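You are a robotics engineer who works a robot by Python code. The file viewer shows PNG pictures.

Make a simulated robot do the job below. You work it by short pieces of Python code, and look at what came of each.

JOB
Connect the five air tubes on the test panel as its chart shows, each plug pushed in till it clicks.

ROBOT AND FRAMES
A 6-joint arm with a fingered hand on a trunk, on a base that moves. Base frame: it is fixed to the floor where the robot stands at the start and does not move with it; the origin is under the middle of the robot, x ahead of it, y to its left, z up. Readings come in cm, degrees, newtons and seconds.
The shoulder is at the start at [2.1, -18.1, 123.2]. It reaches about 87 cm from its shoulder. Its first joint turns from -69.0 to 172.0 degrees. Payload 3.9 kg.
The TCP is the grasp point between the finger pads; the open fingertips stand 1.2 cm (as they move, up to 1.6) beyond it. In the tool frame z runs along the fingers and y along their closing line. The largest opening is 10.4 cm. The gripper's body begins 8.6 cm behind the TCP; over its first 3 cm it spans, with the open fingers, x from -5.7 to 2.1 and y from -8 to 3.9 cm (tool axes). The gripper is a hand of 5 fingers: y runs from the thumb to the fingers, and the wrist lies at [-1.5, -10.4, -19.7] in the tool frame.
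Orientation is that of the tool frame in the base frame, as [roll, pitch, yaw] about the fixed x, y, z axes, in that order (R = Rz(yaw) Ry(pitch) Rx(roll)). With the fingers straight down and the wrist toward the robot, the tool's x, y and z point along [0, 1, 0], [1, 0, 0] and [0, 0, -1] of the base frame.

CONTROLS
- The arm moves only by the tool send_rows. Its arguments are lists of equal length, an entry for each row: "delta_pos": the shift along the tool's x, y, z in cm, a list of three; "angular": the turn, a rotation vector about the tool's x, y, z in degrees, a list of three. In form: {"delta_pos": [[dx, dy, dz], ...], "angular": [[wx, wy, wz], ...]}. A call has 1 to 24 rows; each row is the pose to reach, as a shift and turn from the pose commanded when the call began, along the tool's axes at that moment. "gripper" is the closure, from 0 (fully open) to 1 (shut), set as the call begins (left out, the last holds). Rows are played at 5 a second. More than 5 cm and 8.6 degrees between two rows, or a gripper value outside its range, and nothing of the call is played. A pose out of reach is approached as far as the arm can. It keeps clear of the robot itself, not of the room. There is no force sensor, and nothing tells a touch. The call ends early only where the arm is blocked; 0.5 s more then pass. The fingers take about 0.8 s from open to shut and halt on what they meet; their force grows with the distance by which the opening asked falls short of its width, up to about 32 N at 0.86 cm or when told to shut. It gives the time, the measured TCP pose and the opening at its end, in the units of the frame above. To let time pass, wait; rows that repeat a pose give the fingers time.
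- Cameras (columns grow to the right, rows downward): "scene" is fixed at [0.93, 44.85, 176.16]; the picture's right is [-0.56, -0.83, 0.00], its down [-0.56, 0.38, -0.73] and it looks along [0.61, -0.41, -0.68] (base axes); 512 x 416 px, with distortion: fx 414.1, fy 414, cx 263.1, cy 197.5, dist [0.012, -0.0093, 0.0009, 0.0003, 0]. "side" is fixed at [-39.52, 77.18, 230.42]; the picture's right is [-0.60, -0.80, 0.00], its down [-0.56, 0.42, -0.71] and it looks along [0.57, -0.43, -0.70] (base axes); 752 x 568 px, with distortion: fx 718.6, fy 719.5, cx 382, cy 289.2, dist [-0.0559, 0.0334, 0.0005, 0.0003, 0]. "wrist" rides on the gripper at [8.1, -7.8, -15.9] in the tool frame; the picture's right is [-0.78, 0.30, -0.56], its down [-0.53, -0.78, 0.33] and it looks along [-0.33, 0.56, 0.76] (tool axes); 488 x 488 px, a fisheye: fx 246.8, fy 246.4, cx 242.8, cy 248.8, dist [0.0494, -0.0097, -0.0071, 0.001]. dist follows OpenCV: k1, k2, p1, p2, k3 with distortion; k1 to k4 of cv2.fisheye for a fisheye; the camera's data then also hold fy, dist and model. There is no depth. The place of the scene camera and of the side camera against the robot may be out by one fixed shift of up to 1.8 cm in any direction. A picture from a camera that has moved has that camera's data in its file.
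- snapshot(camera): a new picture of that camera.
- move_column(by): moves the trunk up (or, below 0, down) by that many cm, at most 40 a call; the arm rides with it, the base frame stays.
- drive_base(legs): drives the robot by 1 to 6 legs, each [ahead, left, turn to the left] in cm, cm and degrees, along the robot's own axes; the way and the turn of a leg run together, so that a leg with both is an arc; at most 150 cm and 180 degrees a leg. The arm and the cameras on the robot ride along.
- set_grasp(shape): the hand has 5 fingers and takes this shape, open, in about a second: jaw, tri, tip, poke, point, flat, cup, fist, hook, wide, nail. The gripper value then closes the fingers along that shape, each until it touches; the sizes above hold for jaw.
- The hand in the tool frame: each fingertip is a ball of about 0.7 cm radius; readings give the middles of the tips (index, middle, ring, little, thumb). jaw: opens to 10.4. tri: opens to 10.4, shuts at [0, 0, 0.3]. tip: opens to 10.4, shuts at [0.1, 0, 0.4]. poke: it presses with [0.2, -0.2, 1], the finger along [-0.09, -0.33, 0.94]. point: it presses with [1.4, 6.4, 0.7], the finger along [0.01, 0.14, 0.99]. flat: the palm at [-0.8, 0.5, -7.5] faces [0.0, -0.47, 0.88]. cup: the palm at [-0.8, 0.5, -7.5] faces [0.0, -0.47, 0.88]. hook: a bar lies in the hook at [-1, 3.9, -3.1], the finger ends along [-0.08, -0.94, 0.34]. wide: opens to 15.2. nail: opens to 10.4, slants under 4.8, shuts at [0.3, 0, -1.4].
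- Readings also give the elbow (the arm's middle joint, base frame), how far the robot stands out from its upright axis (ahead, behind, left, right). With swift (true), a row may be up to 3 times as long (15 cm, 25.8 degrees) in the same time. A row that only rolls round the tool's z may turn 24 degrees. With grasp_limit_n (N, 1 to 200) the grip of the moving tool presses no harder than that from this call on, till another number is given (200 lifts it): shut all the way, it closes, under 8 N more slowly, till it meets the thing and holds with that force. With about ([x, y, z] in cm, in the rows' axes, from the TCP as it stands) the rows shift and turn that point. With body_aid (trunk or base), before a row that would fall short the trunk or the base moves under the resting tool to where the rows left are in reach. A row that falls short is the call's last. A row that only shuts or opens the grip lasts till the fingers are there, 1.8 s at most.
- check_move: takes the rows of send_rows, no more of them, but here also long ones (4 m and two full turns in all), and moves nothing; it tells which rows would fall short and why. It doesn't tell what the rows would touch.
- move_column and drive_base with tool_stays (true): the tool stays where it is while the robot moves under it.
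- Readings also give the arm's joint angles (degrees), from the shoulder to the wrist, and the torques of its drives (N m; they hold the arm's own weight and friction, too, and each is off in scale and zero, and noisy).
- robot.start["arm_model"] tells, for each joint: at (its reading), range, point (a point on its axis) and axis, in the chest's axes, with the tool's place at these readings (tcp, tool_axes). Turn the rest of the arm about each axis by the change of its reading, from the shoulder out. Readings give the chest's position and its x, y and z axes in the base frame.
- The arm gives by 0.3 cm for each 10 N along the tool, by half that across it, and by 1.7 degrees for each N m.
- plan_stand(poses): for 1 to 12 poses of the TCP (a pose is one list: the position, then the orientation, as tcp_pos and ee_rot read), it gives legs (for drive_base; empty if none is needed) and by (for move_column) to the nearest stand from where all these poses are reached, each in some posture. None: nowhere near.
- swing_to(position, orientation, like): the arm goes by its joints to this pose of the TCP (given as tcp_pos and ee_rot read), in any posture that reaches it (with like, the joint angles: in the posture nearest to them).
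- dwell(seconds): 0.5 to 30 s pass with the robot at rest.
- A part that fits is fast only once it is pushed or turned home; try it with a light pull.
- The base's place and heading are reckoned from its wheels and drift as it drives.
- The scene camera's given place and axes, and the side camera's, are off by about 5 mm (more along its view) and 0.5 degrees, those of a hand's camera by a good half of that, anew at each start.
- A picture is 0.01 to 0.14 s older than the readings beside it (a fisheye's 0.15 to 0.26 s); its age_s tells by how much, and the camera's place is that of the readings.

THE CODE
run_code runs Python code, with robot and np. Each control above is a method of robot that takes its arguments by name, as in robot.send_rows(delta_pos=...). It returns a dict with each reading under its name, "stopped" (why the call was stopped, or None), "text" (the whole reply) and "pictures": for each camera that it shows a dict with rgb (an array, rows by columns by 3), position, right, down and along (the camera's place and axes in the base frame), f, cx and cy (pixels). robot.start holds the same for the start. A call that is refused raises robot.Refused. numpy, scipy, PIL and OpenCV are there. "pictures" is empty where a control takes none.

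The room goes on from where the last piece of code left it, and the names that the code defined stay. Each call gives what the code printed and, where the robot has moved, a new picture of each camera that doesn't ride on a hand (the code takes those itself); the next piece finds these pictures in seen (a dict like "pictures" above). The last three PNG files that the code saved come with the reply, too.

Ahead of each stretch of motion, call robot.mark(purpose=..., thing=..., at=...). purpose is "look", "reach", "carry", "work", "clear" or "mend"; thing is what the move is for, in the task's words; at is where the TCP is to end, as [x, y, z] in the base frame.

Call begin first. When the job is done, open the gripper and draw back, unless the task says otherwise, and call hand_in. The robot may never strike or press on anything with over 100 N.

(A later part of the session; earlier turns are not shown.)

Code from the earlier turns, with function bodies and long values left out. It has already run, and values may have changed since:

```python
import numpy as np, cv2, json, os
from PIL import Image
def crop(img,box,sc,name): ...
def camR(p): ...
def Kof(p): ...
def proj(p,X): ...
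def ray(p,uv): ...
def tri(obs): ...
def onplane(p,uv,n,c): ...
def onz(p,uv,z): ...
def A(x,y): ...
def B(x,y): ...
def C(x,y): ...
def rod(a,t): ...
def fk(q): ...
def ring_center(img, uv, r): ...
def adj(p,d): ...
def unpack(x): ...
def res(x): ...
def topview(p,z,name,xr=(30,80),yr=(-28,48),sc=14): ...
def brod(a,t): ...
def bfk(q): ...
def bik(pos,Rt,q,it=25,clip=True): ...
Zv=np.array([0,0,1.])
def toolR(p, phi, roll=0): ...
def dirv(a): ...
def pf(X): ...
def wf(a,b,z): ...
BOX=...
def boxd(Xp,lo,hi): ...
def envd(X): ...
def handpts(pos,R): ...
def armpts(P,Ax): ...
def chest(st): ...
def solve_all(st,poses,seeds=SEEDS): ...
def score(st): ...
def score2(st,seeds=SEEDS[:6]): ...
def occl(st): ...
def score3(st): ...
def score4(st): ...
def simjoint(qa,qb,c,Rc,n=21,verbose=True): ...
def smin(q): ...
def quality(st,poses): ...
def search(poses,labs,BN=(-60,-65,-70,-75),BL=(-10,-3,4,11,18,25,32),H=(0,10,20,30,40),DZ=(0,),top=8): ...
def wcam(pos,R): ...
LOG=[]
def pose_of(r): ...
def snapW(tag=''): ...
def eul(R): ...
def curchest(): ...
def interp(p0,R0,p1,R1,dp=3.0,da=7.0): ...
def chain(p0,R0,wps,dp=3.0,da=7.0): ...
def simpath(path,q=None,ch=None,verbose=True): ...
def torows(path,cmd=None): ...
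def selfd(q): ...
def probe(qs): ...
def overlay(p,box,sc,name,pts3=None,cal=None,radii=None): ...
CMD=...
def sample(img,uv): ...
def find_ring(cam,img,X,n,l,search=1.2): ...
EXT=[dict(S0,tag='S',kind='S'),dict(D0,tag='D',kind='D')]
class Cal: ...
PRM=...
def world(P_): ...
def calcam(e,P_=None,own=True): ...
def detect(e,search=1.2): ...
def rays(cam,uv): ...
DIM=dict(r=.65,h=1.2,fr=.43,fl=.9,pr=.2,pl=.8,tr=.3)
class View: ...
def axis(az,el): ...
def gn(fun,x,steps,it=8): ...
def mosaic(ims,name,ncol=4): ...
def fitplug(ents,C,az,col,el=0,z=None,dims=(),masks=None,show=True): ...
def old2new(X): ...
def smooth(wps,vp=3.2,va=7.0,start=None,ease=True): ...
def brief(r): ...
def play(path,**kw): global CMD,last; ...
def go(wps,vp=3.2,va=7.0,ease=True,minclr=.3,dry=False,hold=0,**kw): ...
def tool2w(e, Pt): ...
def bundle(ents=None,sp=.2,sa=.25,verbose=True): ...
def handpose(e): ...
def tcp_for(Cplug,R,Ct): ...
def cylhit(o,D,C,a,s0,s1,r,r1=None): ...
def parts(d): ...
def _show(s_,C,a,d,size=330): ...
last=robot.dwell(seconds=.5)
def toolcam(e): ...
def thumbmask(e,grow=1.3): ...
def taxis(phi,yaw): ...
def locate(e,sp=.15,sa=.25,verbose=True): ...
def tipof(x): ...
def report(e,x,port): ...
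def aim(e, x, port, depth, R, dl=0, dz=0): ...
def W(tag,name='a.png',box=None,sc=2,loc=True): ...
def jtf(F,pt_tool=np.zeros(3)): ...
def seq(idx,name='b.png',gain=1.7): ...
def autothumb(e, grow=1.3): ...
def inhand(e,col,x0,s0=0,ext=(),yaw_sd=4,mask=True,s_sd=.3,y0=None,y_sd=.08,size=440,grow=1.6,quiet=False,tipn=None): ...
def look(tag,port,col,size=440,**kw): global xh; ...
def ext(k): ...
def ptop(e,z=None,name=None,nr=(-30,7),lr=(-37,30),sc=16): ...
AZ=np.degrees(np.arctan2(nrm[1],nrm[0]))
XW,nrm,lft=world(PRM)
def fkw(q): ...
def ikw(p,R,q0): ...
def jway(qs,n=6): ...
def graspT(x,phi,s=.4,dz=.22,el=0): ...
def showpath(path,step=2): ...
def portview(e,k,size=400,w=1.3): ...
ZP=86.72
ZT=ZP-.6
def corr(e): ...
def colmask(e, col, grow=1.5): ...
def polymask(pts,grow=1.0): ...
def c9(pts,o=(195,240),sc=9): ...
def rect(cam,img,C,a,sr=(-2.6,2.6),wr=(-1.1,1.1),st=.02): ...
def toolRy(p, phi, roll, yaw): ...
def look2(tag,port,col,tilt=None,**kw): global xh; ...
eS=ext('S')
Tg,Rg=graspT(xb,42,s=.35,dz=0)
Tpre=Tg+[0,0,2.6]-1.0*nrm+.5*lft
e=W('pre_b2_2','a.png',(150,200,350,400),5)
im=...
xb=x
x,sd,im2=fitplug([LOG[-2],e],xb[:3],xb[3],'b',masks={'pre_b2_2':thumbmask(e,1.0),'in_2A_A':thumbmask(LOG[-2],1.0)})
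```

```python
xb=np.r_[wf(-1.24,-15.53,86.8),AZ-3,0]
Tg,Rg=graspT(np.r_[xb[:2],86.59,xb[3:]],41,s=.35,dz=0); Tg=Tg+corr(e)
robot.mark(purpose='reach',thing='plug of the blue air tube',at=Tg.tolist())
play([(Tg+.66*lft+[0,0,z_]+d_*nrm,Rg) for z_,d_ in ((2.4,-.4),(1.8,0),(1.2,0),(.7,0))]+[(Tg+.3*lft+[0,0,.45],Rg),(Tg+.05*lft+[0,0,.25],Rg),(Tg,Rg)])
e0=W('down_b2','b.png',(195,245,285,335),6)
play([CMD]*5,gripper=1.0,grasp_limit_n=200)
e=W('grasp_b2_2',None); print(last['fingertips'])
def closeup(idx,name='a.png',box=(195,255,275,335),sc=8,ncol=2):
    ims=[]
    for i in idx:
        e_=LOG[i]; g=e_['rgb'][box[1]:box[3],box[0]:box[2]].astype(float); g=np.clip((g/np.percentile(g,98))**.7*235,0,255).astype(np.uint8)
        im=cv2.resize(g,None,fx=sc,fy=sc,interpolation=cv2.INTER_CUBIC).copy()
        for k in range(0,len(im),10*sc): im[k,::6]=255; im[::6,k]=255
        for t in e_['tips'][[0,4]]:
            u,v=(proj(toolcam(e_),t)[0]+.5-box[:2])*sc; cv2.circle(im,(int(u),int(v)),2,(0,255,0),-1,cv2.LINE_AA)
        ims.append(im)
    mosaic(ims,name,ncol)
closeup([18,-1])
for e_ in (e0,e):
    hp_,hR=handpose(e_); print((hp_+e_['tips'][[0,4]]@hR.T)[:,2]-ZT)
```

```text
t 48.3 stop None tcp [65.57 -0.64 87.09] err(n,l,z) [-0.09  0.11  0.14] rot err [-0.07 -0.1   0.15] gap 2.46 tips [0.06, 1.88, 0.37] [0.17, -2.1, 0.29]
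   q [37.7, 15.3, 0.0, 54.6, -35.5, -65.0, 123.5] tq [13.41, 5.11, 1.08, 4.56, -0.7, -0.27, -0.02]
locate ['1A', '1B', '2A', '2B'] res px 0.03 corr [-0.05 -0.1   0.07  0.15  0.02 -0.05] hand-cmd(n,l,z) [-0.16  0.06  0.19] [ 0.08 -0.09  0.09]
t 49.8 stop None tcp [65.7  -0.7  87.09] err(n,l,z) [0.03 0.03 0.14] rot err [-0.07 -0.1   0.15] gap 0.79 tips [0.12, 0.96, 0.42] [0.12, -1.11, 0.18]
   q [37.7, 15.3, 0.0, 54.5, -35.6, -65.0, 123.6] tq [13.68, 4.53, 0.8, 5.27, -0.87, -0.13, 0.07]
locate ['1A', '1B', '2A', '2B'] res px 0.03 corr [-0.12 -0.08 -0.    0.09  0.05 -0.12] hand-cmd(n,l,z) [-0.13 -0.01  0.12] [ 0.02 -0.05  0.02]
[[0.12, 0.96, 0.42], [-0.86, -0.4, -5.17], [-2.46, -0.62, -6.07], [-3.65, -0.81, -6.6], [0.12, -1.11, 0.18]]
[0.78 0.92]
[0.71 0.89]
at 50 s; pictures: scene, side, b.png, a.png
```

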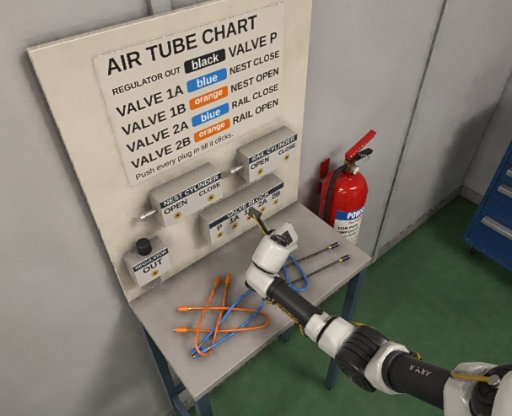

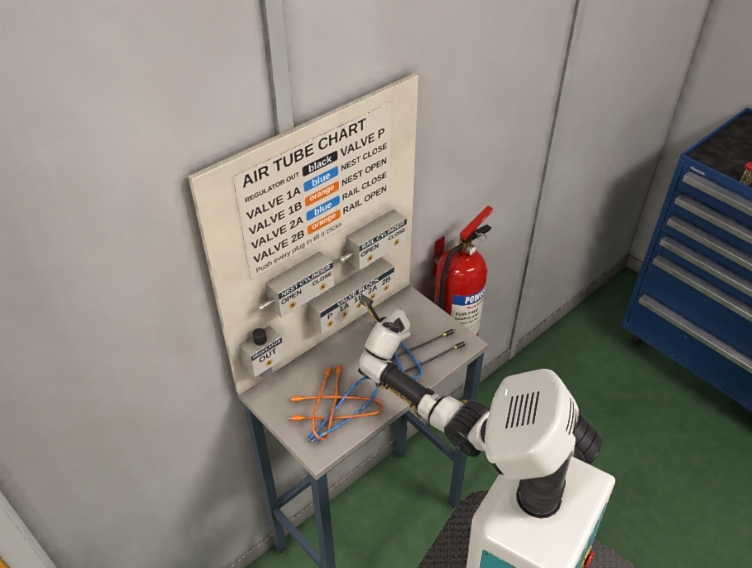

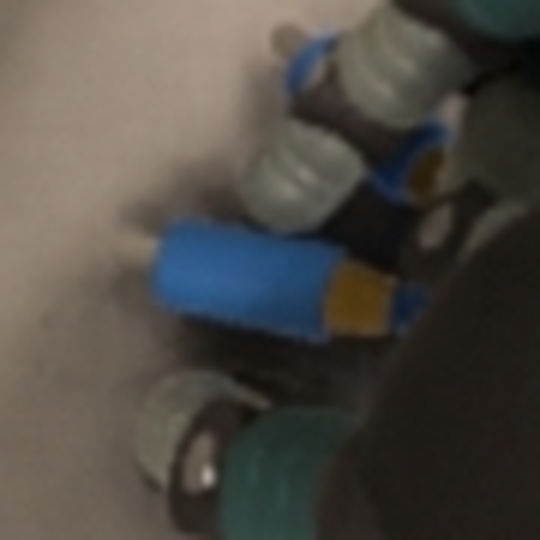

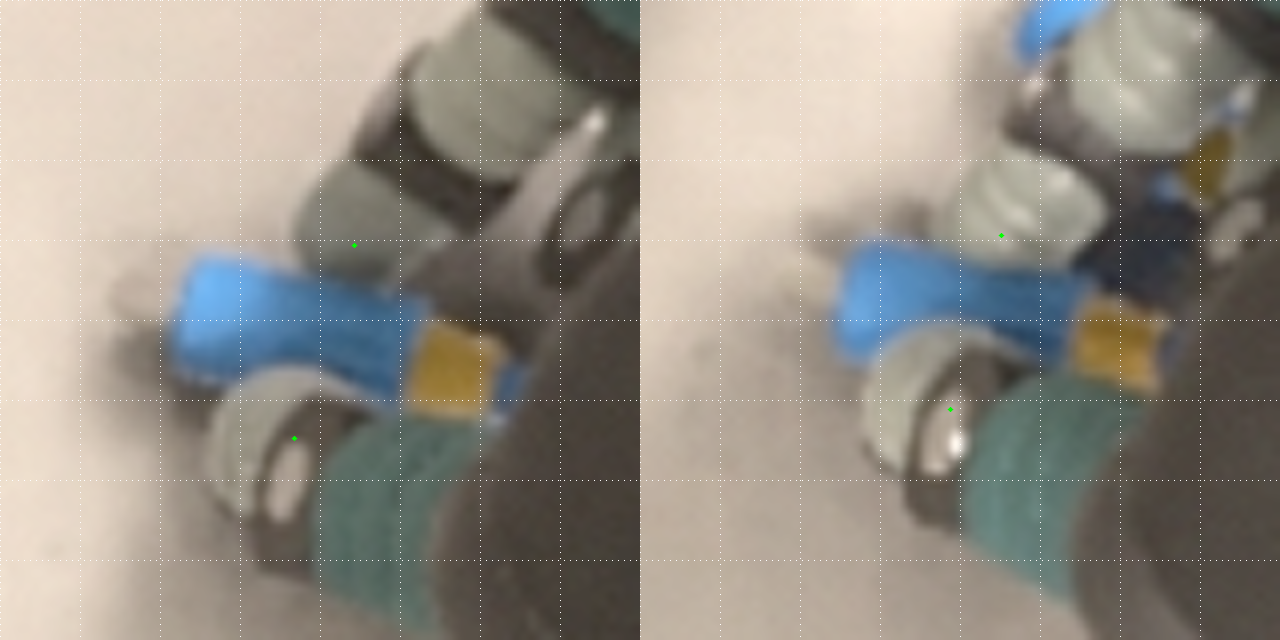

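```python
hp_,hR=handpose(e); cam=calcam(e)
def cpx(x,y,box=(195,255),sc=8): return (box[0]+(x+.5)/sc-.5,box[1]+(y+.5)/sc-.5)
F_=onz(cam,cpx(840-640+8,299),86.76); R_=onz(cam,cpx(1075-640+8,336),86.86); print(hR.T@((F_+R_)/2-hp_),hR.T@(F_-R_))
xg,im0=inhand(e,'b',[.1,-.05,.7,44,0],s0=.3,s_sd=1,yaw_sd=1.5,y_sd=.05,grow=1.5)
xh=np.r_[xg[:3],38,-1]
robot.mark(purpose='carry',thing='blue air tube plug to VALVE 2A',at=(XW['2A']-2*nrm).tolist())
Ri=toolR(nrm,37,0); Tp=XW['2A']-.75*nrm-Ri@tipof(xh)+.14*nrm
go([(CMD[0]+[0,0,2.5]-1.2*nrm,CMD[1]),(Tp-1.2*nrm+[0,0,-1.5],toolR(nrm,40,0)),(Tp,Ri)],vp=2.2,va=5,hold=2)
e=look2('near_2A_3','2A','b'); closeup([-2,-1],'b.png')
```

```text
[ 0.17 -0.04  0.49] [ 1.79 -0.17  1.69]
grasp_b2_2 C [ 0.22 -0.08  0.37] phi 40.3 yaw -0.6 s 0.12 off [ 0.   -0.01 -0.  ] tip [ 1.82 -0.11  1.73] rms 1.34
q_end [ 41.  17.  71. -28. -82. 106.] err 0.00 armclr 5.8 handclr 1.3 smin 7.9 maxstep 5 margin 33
rows 10 selfd 13.6
t 52.2 stop None tcp [64.05  0.15 97.62] err(n,l,z) [-0.1   0.   -0.02] rot err [-0.15 -0.09 -0.15] gap 0.84 tips [0.12, 0.96, 0.42] [0.0, -1.17, 0.18]
   q [40.7, 16.8, 0.0, 72.4, -28.7, -82.9, 106.1] tq [16.31, 4.63, 0.8, 6.96, -1.42, 0.56, 0.11]
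locate ['P', '1A', '1B', '2A', '2B', 'RC', 'RO'] res px 0.43 corr [-0.04 -0.04 -0.04  0.05  0.17 -0.16] hand-cmd(n,l,z) [-0.22 -0.02 -0.08] [-0.11  0.08 -0.31]
near_2A_3 C [ 0.12 -0.14  0.35] phi 42.2 yaw -1.4 s 0.08 off [ 0.   -0.04 -0.  ] tip [ 1.68 -0.2   1.76] rms 1.59
2A tip(n,l,z) [-0.93  0.05 -0.27] centre [-3.02  0.01 -0.08] axis yaw 1.1 pitch -5.2
fit tilt 13.8
at 52 s; pictures: scene, side, a.png, b.png
```

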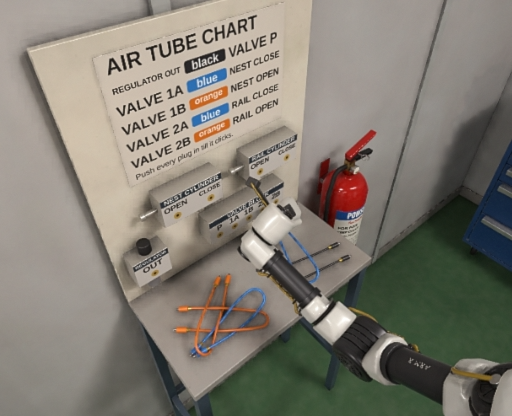

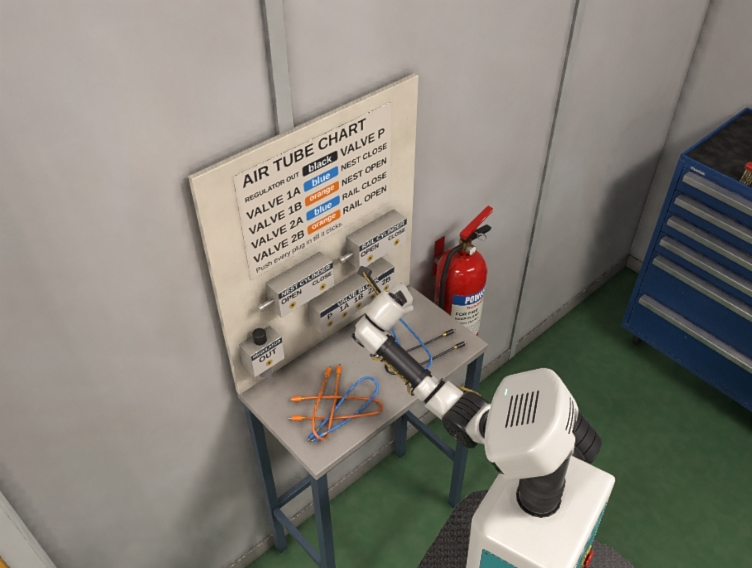

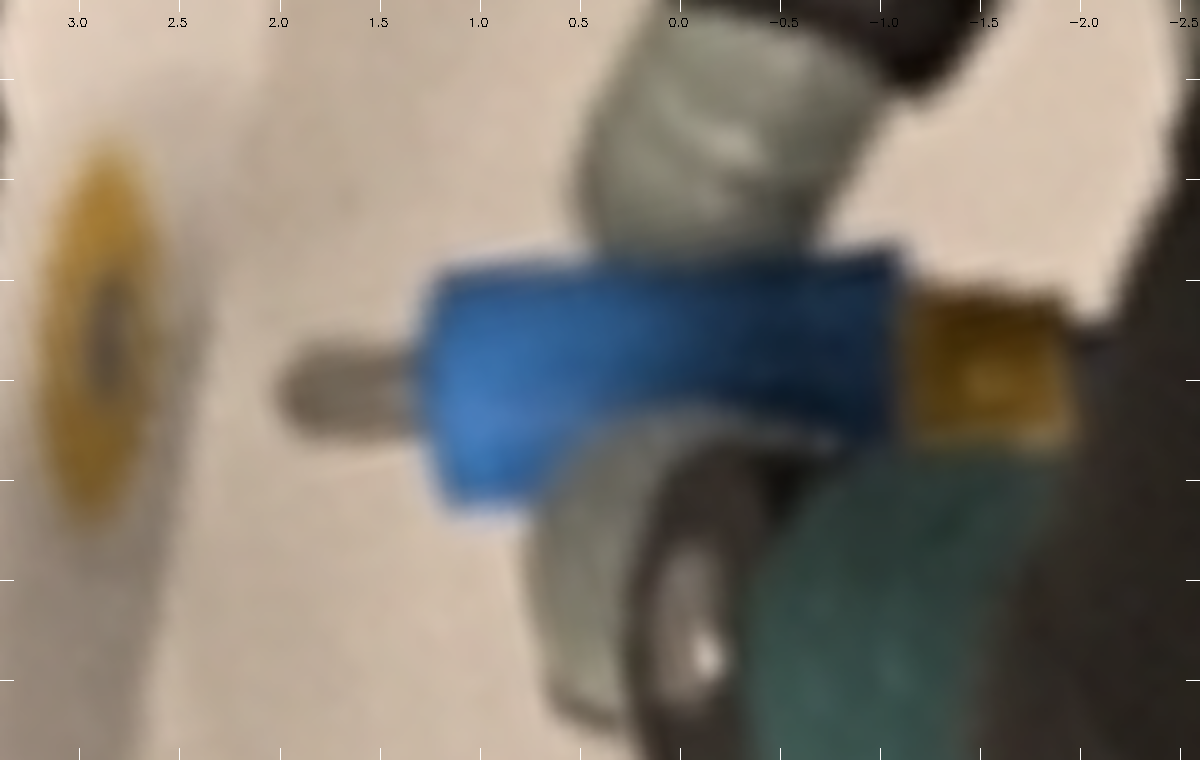

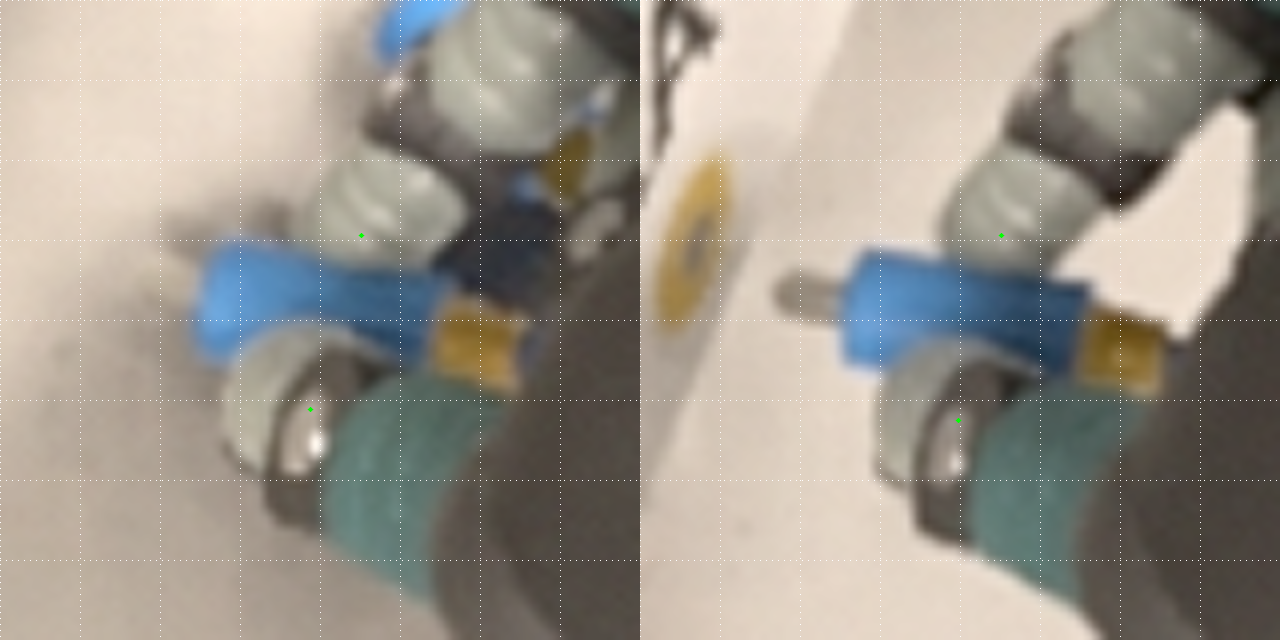

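```python
for i in (16,21): LOG[i]['rings']={}
f=bundle(verbose=False); XW,nrm,lft=world(PRM); O=XW['P'].copy(); print(PRM['pan'],PRM['sp'],PRM['lay'],PRM['mount'],round(f.cost,1)); locate(e)
xh=np.array([.06,-.085,.47,43,-3.3]); report(e,xh,'2A')
Ri=toolRy(nrm,42.5,0,-3)
go([aim(e,xh,'2A',-.3,Ri)],vp=1.0,va=4,hold=2,minclr=0)
def view2(tag,port,x,name='a.png'):
    e=W(tag,None); report(e,x,port); draw2(e,port,x,name); return e
def draw2(e,port,x,name='a.png'):
    tc=toolcam(e); C_=x[:3]; a_=taxis(*x[3:5]); g,ss,ws,tl=rect(tc,e['rgb'],C_,a_,sr=(-2.6,3.4),wr=(-1.9,1.9))
    g=np.clip((g/np.percentile(g,98)).clip(0)**.8*225,0,255); g=cv2.resize(g.astype(np.uint8),None,fx=4,fy=4,interpolation=cv2.INTER_CUBIC).copy()
    d=C_-tc['position']; D=np.linalg.norm(d); d/=D; w_=np.cross(a_,d); w_/=np.linalg.norm(w_); u_=np.cross(d,w_)
    def px(X):
        v=np.atleast_2d(X)-tc['position']; v=v*(D/(v@d))[:,None]; return np.c_[(3.4-v@u_)*200+1.5,(v@w_+1.9)*200+1.5]
    e1=w_; e2=np.cross(a_,w_); t=np.linspace(0,2*np.pi,60)[:,None]; ci=np.cos(t)*e1+np.sin(t)*e2
    def dots(P_,c_):
        for u,v in P_: cv2.circle(g,(int(u),int(v)),1,c_,-1)
    for s_,r_ in ((1.2,DIM['r']),(-1.2,DIM['r']),(-1.2-DIM['fl'],DIM['fr2']),(1.9,.2)): dots(px(C_+s_*a_+r_*ci),(0,255,0))
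    cv2.drawMarker(g,tuple(px(tipof(x))[0].astype(int).tolist()),(0,255,0),cv2.MARKER_CROSS,14,1)
    hp_,hR=handpose(e); cw=np.cos(t)*lft+np.sin(t)*Zv
    for r_ in (.95,.33): dots(px((XW[port]+r_*cw-hp_)@hR),(255,0,0))
    dots(px((XW[port]-np.arange(0,2,.1)[:,None]*nrm-hp_)@hR),(255,0,0))
    for s_ in np.arange(-2.5,3.4,.5): u=int((3.4-s_)*200); g[:12,u]=255; cv2.putText(g,f'{s_:.1f}',(u-12,26),0,.4,(0,0,0),1)
    if name: Image.fromarray(g).save(name)
    return g
e=view2('near_2A_4','2A',xh)
```

```text
[65.81 14.89 97.42  5.9  -0.07 -0.07] [4.79] [-22.58  13.94 -13.55  13.95   1.37  13.97  10.33  13.97  18.81   0.02] [-0.09  0.01 -0.12  0.    0.17  0.03] 42.6
locate ['P', '1A', '1B', '2A', '2B', 'RC', 'RO'] res px 0.25 corr [-0.01  0.02 -0.05 -0.04  0.11 -0.14] hand-cmd(n,l,z) [-0.16  0.01 -0.08] [-0.19  0.03 -0.29]
2A tip(n,l,z) [-0.91  0.08 -0.43] centre [-2.99 -0.03 -0.21] axis yaw 2.9 pitch -6.0
q_end [ 40.  16.  71. -32. -79. 113.] err 0.00 armclr 10.7 handclr 3.3 smin 9.6 maxstep 3 margin 33
rows 6 selfd 13.7
t 53.5 stop None tcp [64.65  0.34 97.8 ] err(n,l,z) [-0.04  0.08 -0.03] rot err [-0.09  0.27  0.03] gap 0.84 tips [0.12, 0.96, 0.42] [0.1, -1.1, 0.23]
   q [40.0, 15.9, 0.0, 71.5, -32.3, -79.7, 112.5] tq [16.26, 5.19, 0.62, 7.24, -1.3, 0.47, 0.06]
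locate ['P', '1A', '1B', '2A', '2B', 'RC', 'RO'] res px 0.14 corr [ 0.03 -0.01 -0.   -0.07  0.12 -0.16] hand-cmd(n,l,z) [-0.07  0.04 -0.04] [-0.16  0.38 -0.13]
2A tip(n,l,z) [-0.21  0.04  0.02] centre [-2.31  0.03  0.05] axis yaw 0.2 pitch -0.8
at 54 s; pictures: scene, side, a.png
```

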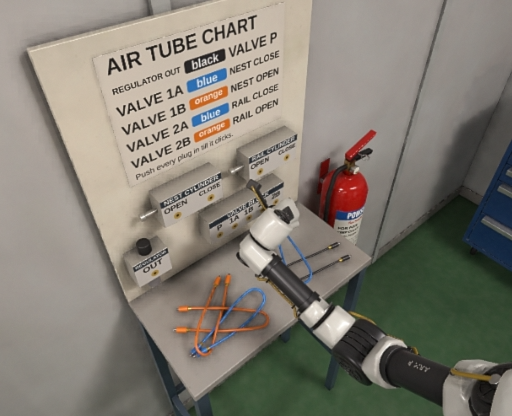

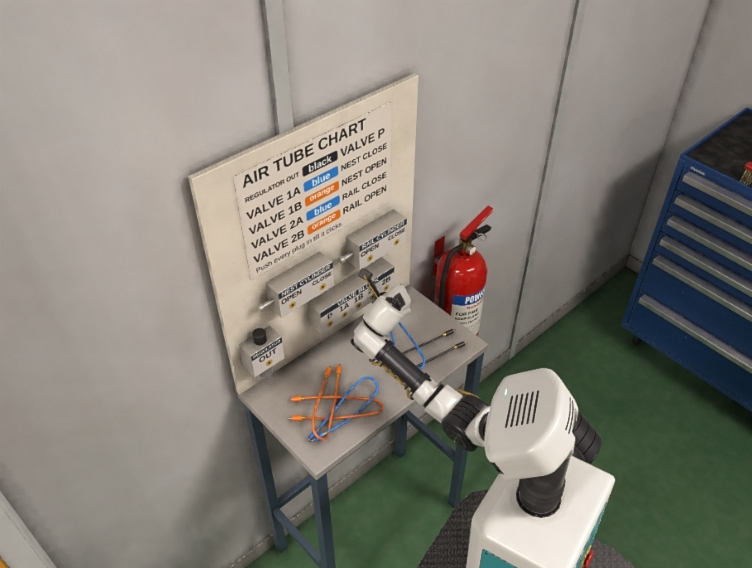

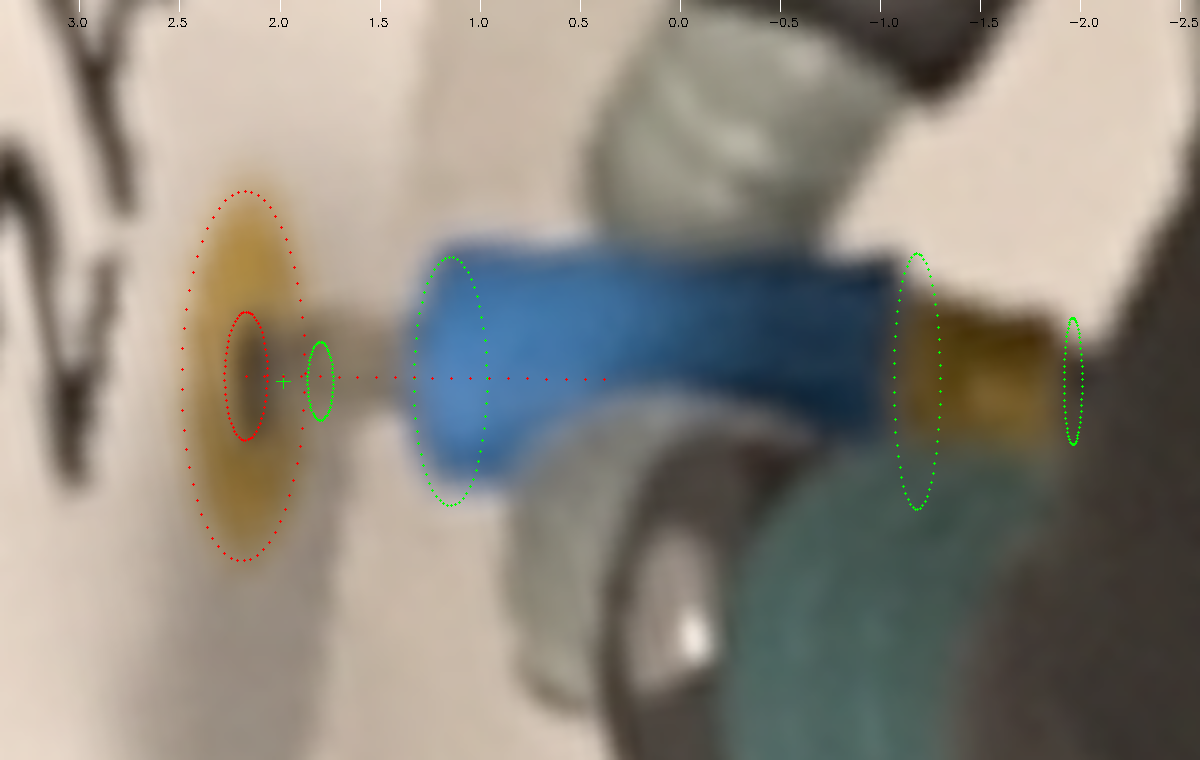

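```python
robot.mark(purpose='work',thing='blue air tube plug into VALVE 2A',at=(CMD[0]+1.2*nrm).tolist())
P1=CMD[0]+.08*lft-.03*Zv; R1=CMD[1]
play([(P1,R1),(P1+.2*nrm,R1),(P1+.42*nrm,R1)]+[(P1+.6*nrm,R1)]*3)
xh=np.array([.09,-.05,.49,43,-1]); e=view2('in_2A_4','2A',xh)
```

```text
t 55.0 stop None tcp [65.17  0.52 97.83] err(n,l,z) [-0.11  0.13  0.03] rot err [-0.09  0.27  0.03] gap 0.72 tips [0.12, 0.96, 0.42] [-0.02, -0.86, 0.16]
   q [40.9, 15.7, 0.0, 69.7, -32.6, -78.9, 112.8] tq [17.15, 4.25, 0.58, 6.77, -1.15, 0.97, 0.14]
locate ['P', '1A', '1B', '2B', 'RC', 'RO'] res px 0.09 corr [-0.03 -0.09 -0.1  -0.08  0.18 -0.14] hand-cmd(n,l,z) [-0.22  0.01 -0.08] [-0.17  0.44 -0.11]
2A tip(n,l,z) [ 0.27 -0.03 -0.05] centre [-1.83  0.05 -0.01] axis yaw -2.1 pitch -0.9
at 55 s; pictures: scene, side, a.png
```

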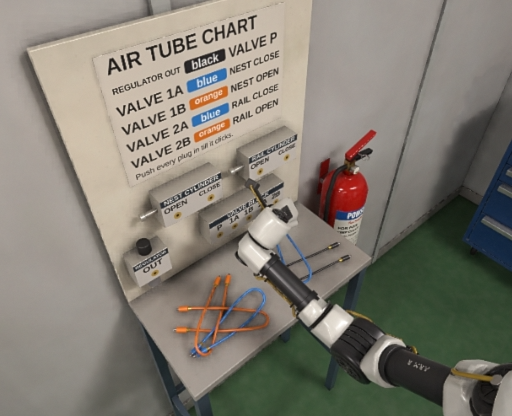

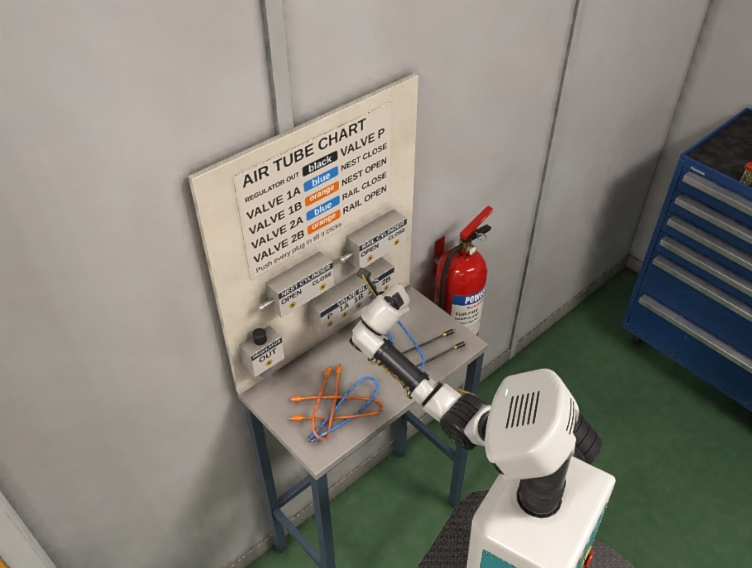

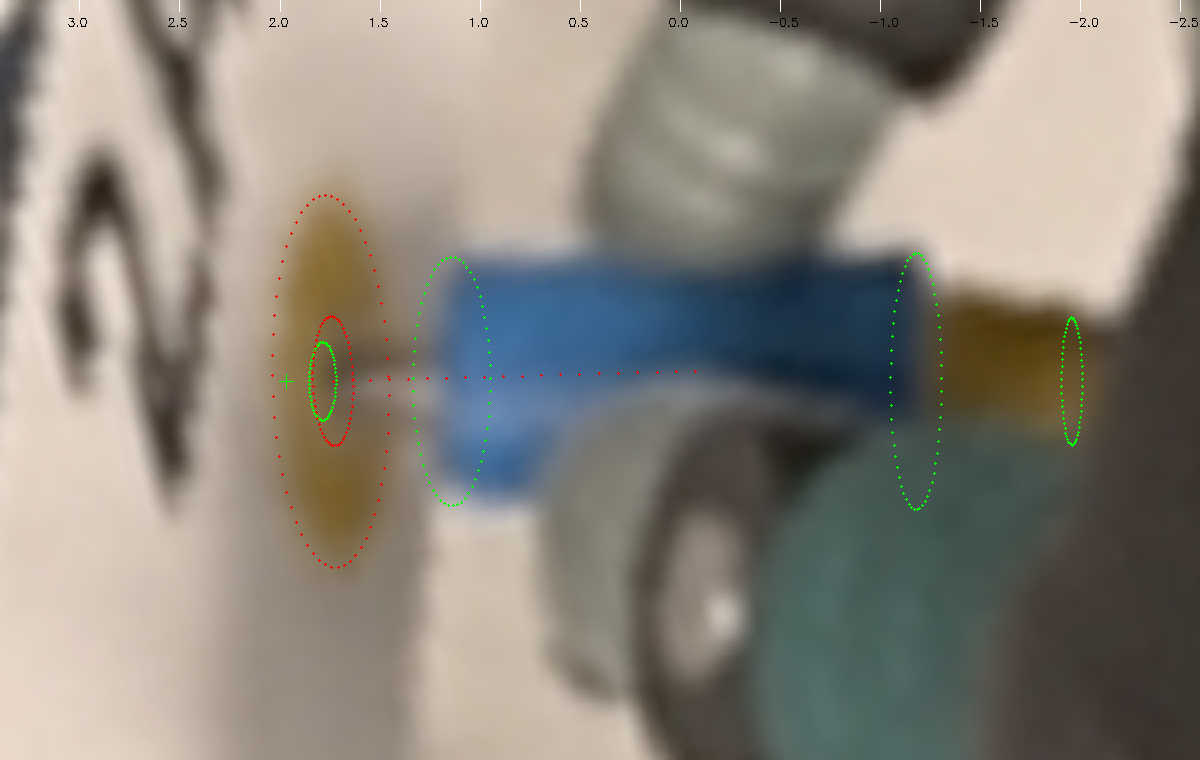

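```python
P1=CMD[0].copy()
play([(P1+.2*nrm,R1),(P1+.4*nrm,R1)]+[(P1+.55*nrm,R1)]*3)
xh=np.array([.0,-.05,.4,42,-1]); e=view2('in_2A_5','2A',xh)
```

```text
t 57.1 stop None tcp [65.93  0.54 97.76] err(n,l,z) [ 0.1   0.07 -0.04] rot err [-0.09  0.27  0.03] gap 0.0 tips [0.24, 0.49, 0.45] [0.1, -0.38, 0.27]
   q [42.1, 15.6, 0.0, 67.7, -32.8, -78.0, 113.1] tq [17.17, 4.48, 0.89, 6.69, -1.38, 0.48, 0.08]
locate ['P', '1A', '1B', '2B', 'RC', 'RO'] res px 0.21 corr [-0.14 -0.06  0.02 -0.02  0.15 -0.07] hand-cmd(n,l,z) [-0.1   0.02 -0.04] [-0.11  0.42 -0.04]
2A tip(n,l,z) [ 0.81 -0.01  0.04] centre [-1.28  0.07  0.03] axis yaw -2.0 pitch 0.1
at 57 s; pictures: scene, side, a.png
```

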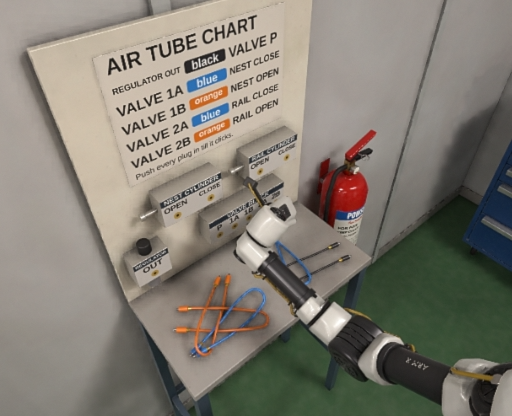

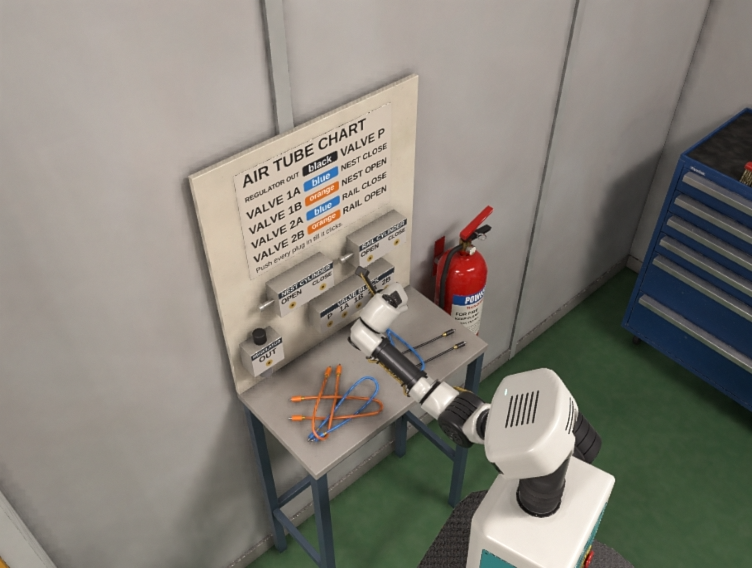

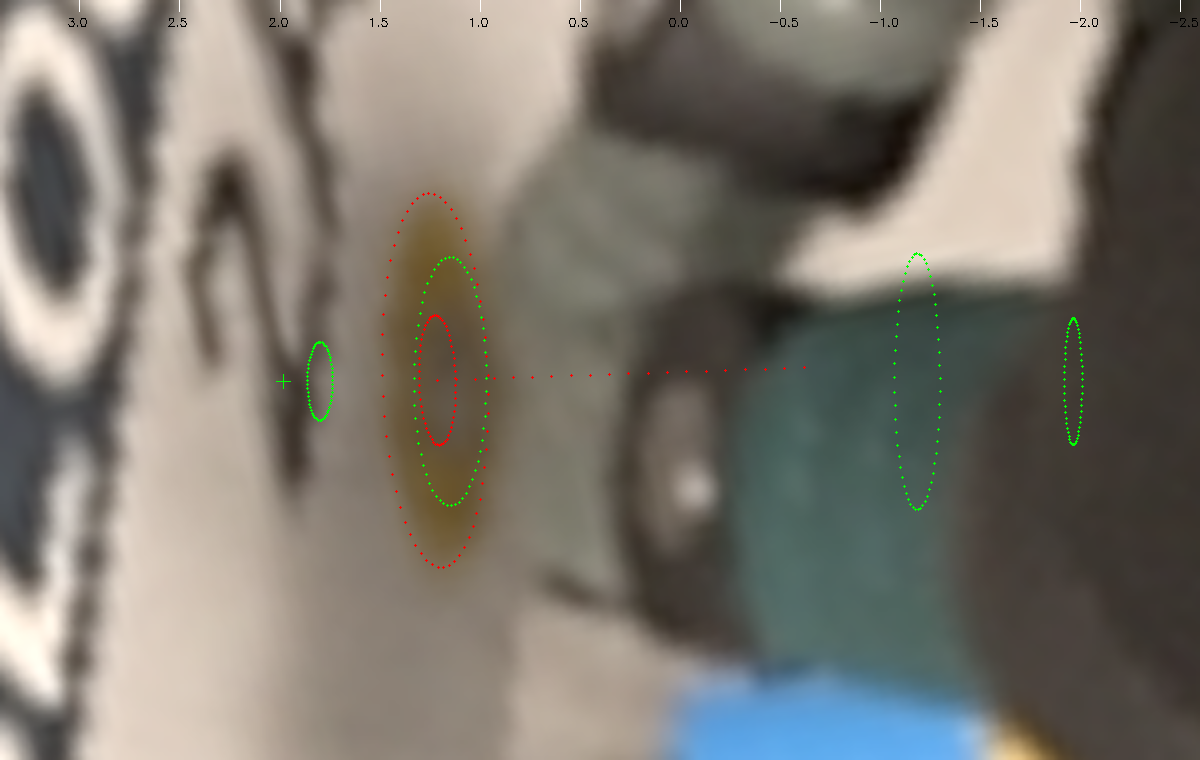

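```python
robot.mark(purpose='mend',thing='plug of the blue air tube that slipped',at=(CMD[0]-6*nrm).tolist())
go([(CMD[0]-6*nrm+[0,0,-1],toolR(nrm,35,0))],vp=2.6)
last=robot.set_grasp(shape='nail'); print(last['fingertips'],last['finger_gap'])
play([CMD]*6,gripper=.87,grasp_limit_n=200); print(last['fingertips'])
e=W('nail','b.png'); closeup([-1],'a.png',box=(195,215,315,335),sc=9,ncol=1)
```

```text
q_end [ 34.  18.  83. -26. -89. 104.] err 0.00 armclr 10.3 handclr 2.6 smin 9.4 maxstep 6 margin 26
rows 5 selfd 13.5
t 58.6 stop None tcp [59.78 -0.13 96.74] err(n,l,z) [-0.09  0.04 -0.06] rot err [ 0.01 -0.13  0.2 ] gap 0.0 tips [0.24, 0.36, 0.41] [-0.28, -0.38, 0.34]
   q [33.5, 17.8, 0.0, 84.1, -26.5, -89.3, 104.2] tq [14.91, 4.87, 0.72, 6.39, -1.32, 0.36, 0.08]
[[-0.04, 5.47, 0.31], [-0.88, -0.3, -4.82], [-2.53, -0.64, -5.8], [-3.63, -0.85, -6.2], [0.04, -5.54, 0.28]] 9.56
t 62.5 stop None tcp [59.8  -0.11 96.74] err(n,l,z) [-0.06  0.05 -0.06] rot err [ 0.01 -0.13  0.2 ] gap 1.39 tips [0.27, 1.46, -1.42] [0.32, -1.45, -1.46]
   q [33.5, 17.8, 0.0, 84.0, -26.6, -89.3, 104.2] tq [14.63, 5.51, 0.87, 6.47, -1.27, 0.38, 0.07]
[[0.27, 1.46, -1.42], [-0.9, -0.34, -4.75], [-2.52, -0.73, -5.47], [-3.6, -0.71, -6.2], [0.32, -1.45, -1.46]]
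locate ['P', '1A', '1B', '2A', '2B', 'RC', 'RO'] res px 0.1 corr [-0.08  0.02 -0.02 -0.05 -0.08 -0.12] hand-cmd(n,l,z) [-0.14  0.06 -0.07] [-0.04 -0.21  0.09]
at 63 s; pictures: scene, side, b.png, a.png
```

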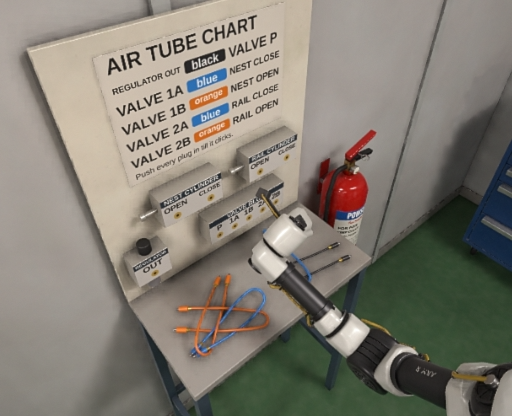

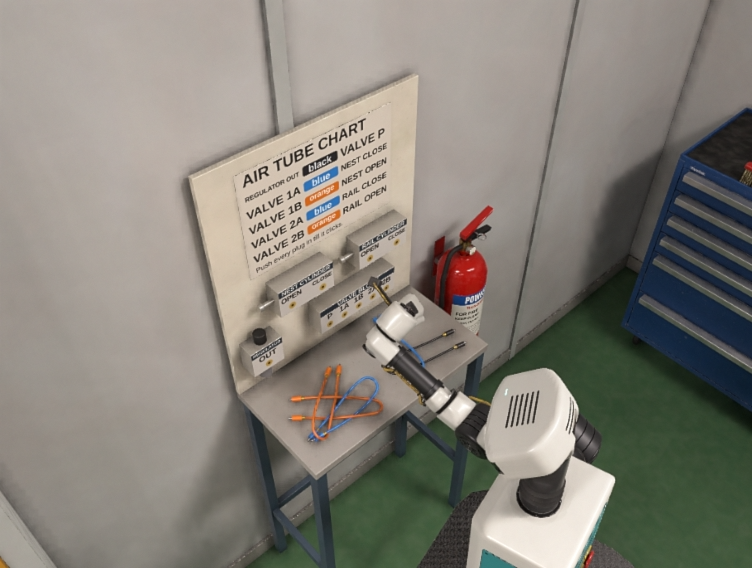

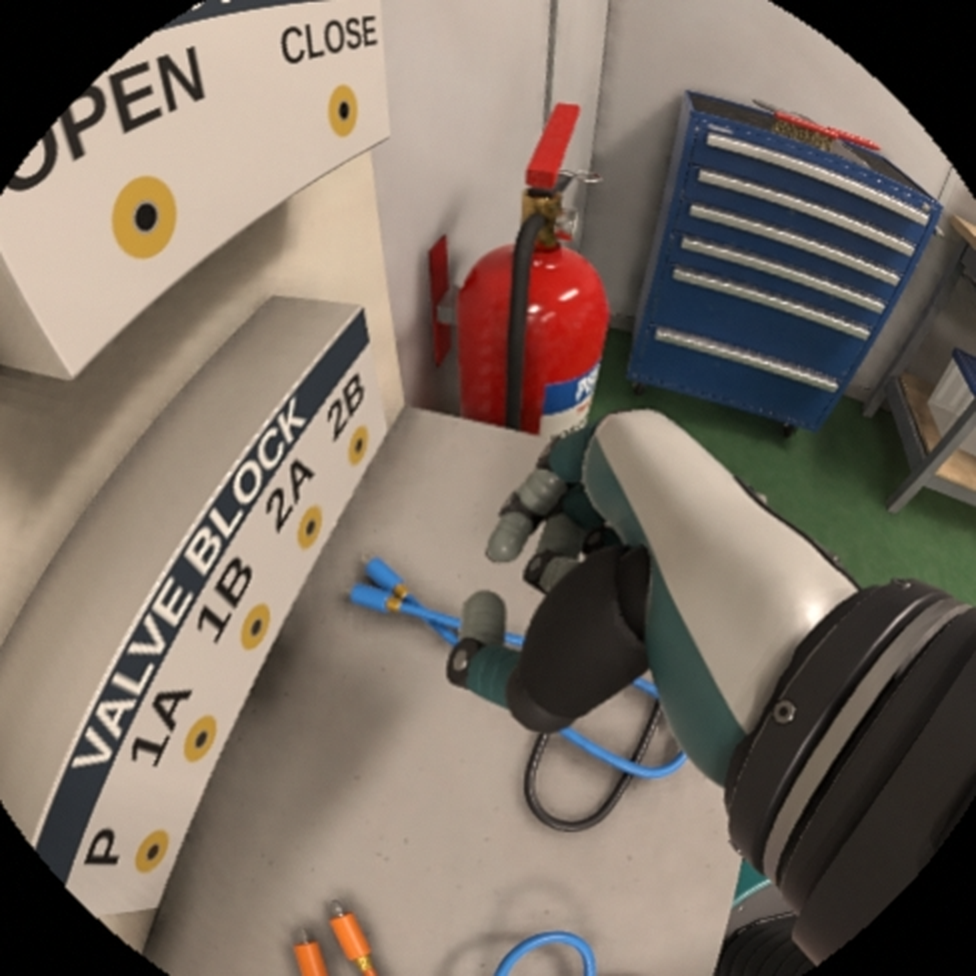

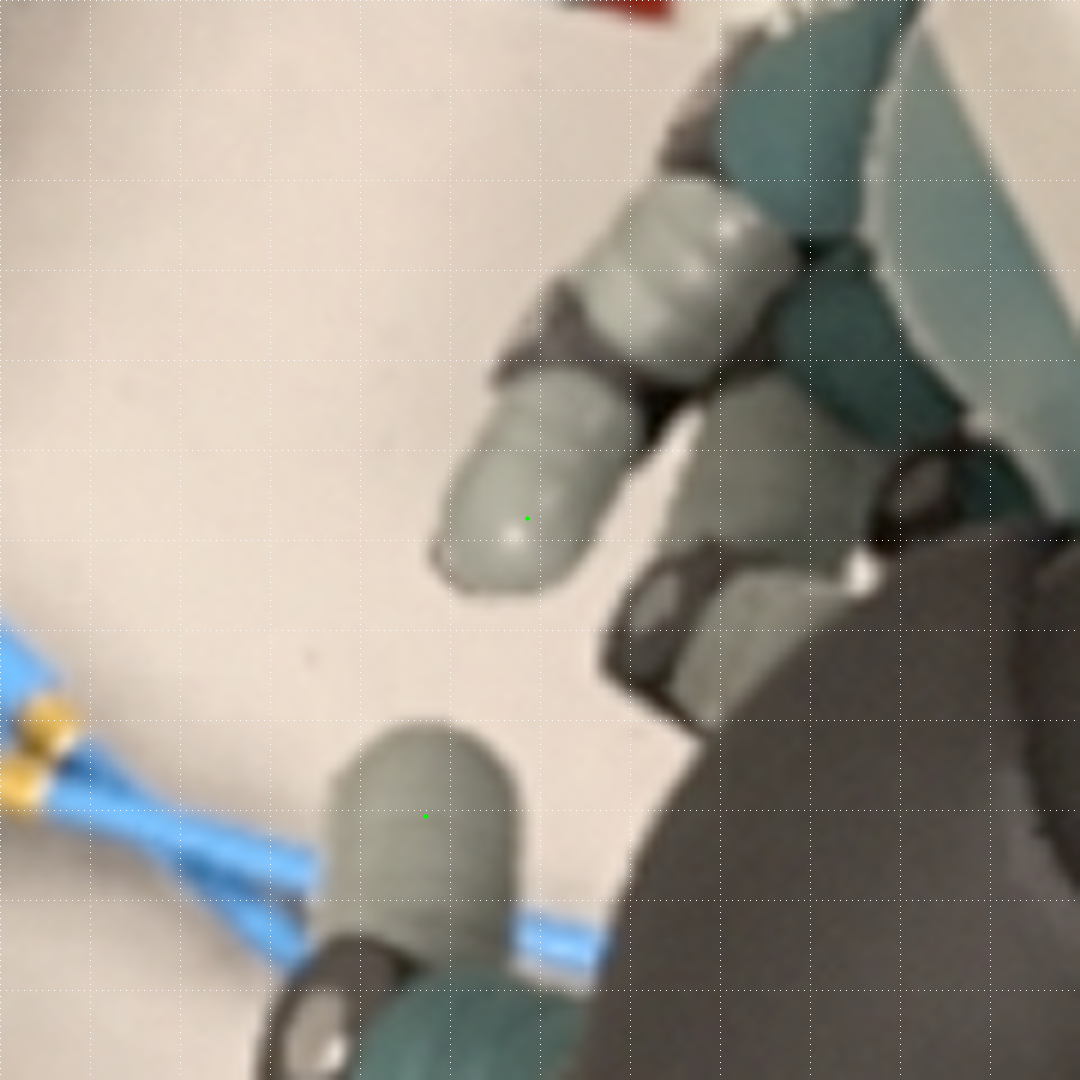

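```python
ptop(e,name='a.png',nr=(-28,5),lr=(-33,3),sc=28); overlay(e,(160,265,260,335),10,'b.png')
for nm,uv in (('b2',((352,594),(392,602))),('b1',((370,563),(400,592)))):
    print(nm,[pf(onz(calcam(e),((u+.5)/2-.5,(v+.5)/2-.5),ZP)) for u,v in uv])
```

```text
b2 [array([  1.41, -15.95,  86.72]), array([ -1.2 , -16.28,  86.72])]
b1 [array([  1.22, -18.34,  86.72]), array([ -1.42, -17.07,  86.72])]
at 63 s; pictures: a.png, b.png
```

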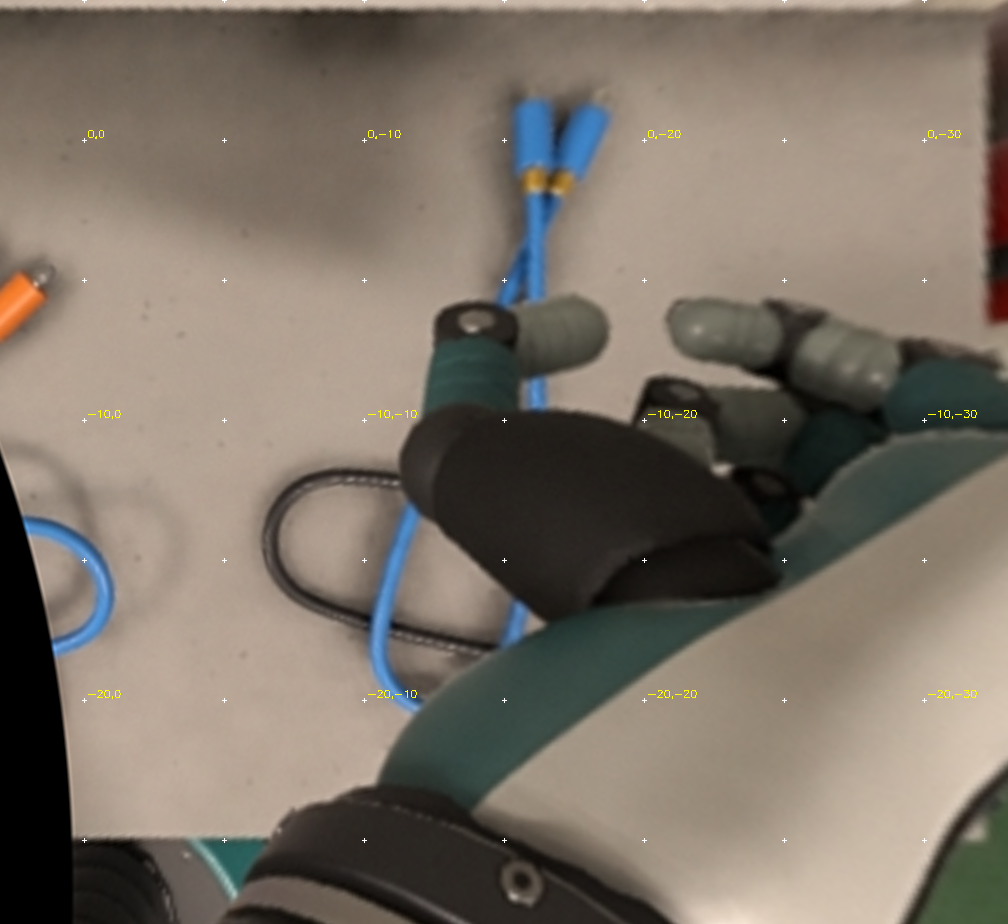

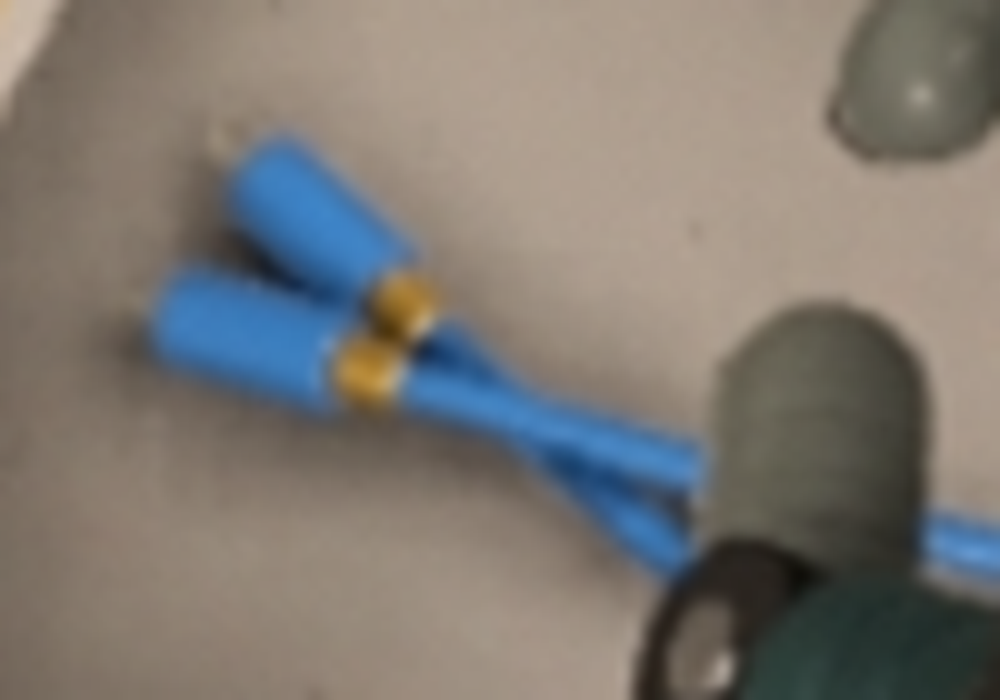

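```python
cS=calcam(EXT[0]); cD=calcam(EXT[1])
# extinguisher: gauge and lever end seen from several cameras
for nm,obs_ in (('gauge',[(calcam(LOG[0]),C(705,403)),(cS,A(1020,240)),(cD,B(1003,240))]),('lever',[(calcam(LOG[0]),C(835,398)),(cS,A(1095,88)),(cD,B(1083,72))])):
    X_,er=tri(obs_); print(nm,pf(X_),er)
BOX['table']=([-25.4,-32.4,80],[4.6,26,ZT]); BOX['panel']=([4.55,-32.5,0],[20,26,152])
def rel(a): return AZ+a
ps=[];ls=[]
def addp(n_,l_,z_,az,phi,ro=0,nm=None): ps.append((wf(n_,l_,z_),toolR(dirv(rel(az)),phi,ro))); ls.append(nm or f'{n_},{l_},{az}/{phi}')
addp(0,-16,87,0,42); 
for az in (-40,-55):
    addp(-9,-34.5,86.8,az,36); addp(-9,-34.5,90,az,36)
for k in ('RC','2A','RO','2B'):
    for d in (1.5,7): ps.append((XW[k]-d*nrm,toolR(nrm,35,0))); ls.append(f'{k}/{d}')
for n_,l_ in ((-3,-18),(-3,-28),(-10,-20)): addp(n_,l_,87,0,36)
addp(-5.6,2.4,87,-45,131); addp(-20.7,-26.5,87,-100,131); addp(-10,-35,87,-90,135)
o=search(ps,ls,BN=(-62,-67,-72),BL=(-14,-8,-2,4,10,16),H=(-10,0,10,20),DZ=(0,),top=10)
```

```text
gauge [ -4.59 -47.34  97.2 ] [array([-0.7, -0.5]), array([-0. , -0.2]), array([ 0.6, -0. ])]
lever [ -2.6  -56.17 106.18] [array([0.2, 0.4]), array([-0. , -0.2]), array([-0.3,  0.2])]
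13.5 6.7 (-72, 10, 20, 0) [0, 0] ['-5.6,2.4,-45/131:7']
13.0 -2.1 (-67, 16, 10, 0) [0, 2] ['-5.6,2.4,-45/131:-2']
12.9 0.9 (-72, 16, 20, 0) [0, 0] ['-9,-34.5,-55/36:1', 'RO/7:8', '-5.6,2.4,-45/131:5']
12.6 -50.0 (-72, 16, 10, 0) [0, 0] ['-9,-34.5,-55/36:-50', '-9,-34.5,-55/36:-50']
12.4 1.5 (-72, 4, 20, 0) [0, 0] ['RC/7:8', '-5.6,2.4,-45/131:6', '-20.7,-26.5,-100/131:2']
11.5 -7.8 (-67, 16, 20, 0) [0, 2] ['RC/7:2', 'RO/7:1', '-5.6,2.4,-45/131:-8']
11.4 -50.0 (-72, 10, 10, 0) [0, 0] ['-9,-34.5,-55/36:-50', '-9,-34.5,-55/36:-50', '-5.6,2.4,-45/131:2', '-20.7,-26.5,-100/131:1']
11.3 -50.0 (-67, 10, 10, 0) [0, 1] ['-10,-20,0/36:1', '-5.6,2.4,-45/131:-50', '-20.7,-26.5,-100/131:-4']
11.2 -8.6 (-72, -2, 20, 0) [0, 0] ['-9,-34.5,-55/36:7', '-10,-20,0/36:7', '-5.6,2.4,-45/131:1', '-20.7,-26.5,-100/131:-9']
10.9 -6.0 (-67, 10, 20, 0) [0, 1] ['-9,-34.5,-55/36:6', 'RC/7:1', 'RO/7:3', '-5.6,2.4,-45/131:-6']
at 63 s; pictures: none, as the robot has not moved
```

```python
import inspect
from PIL import Image
s=robot.snapshot(camera='scene'); d=robot.snapshot(camera='side'); w=robot.snapshot(camera='wrist')
print(s.keys())
Image.fromarray(s['pictures']['scene']['rgb']).resize((1024,832),Image.LANCZOS).save('s.png')
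Image.fromarray(d['pictures']['side']['rgb']).resize((1504,1136),Image.LANCZOS).save('d.png')
Image.fromarray(w['pictures']['wrist']['rgb']).resize((976,976),Image.LANCZOS).save('w.png')
```

```text
dict_keys(['stopped', 'text', 'taken', 'pictures'])
at 63 s; pictures: s.png, d.png, w.png
```

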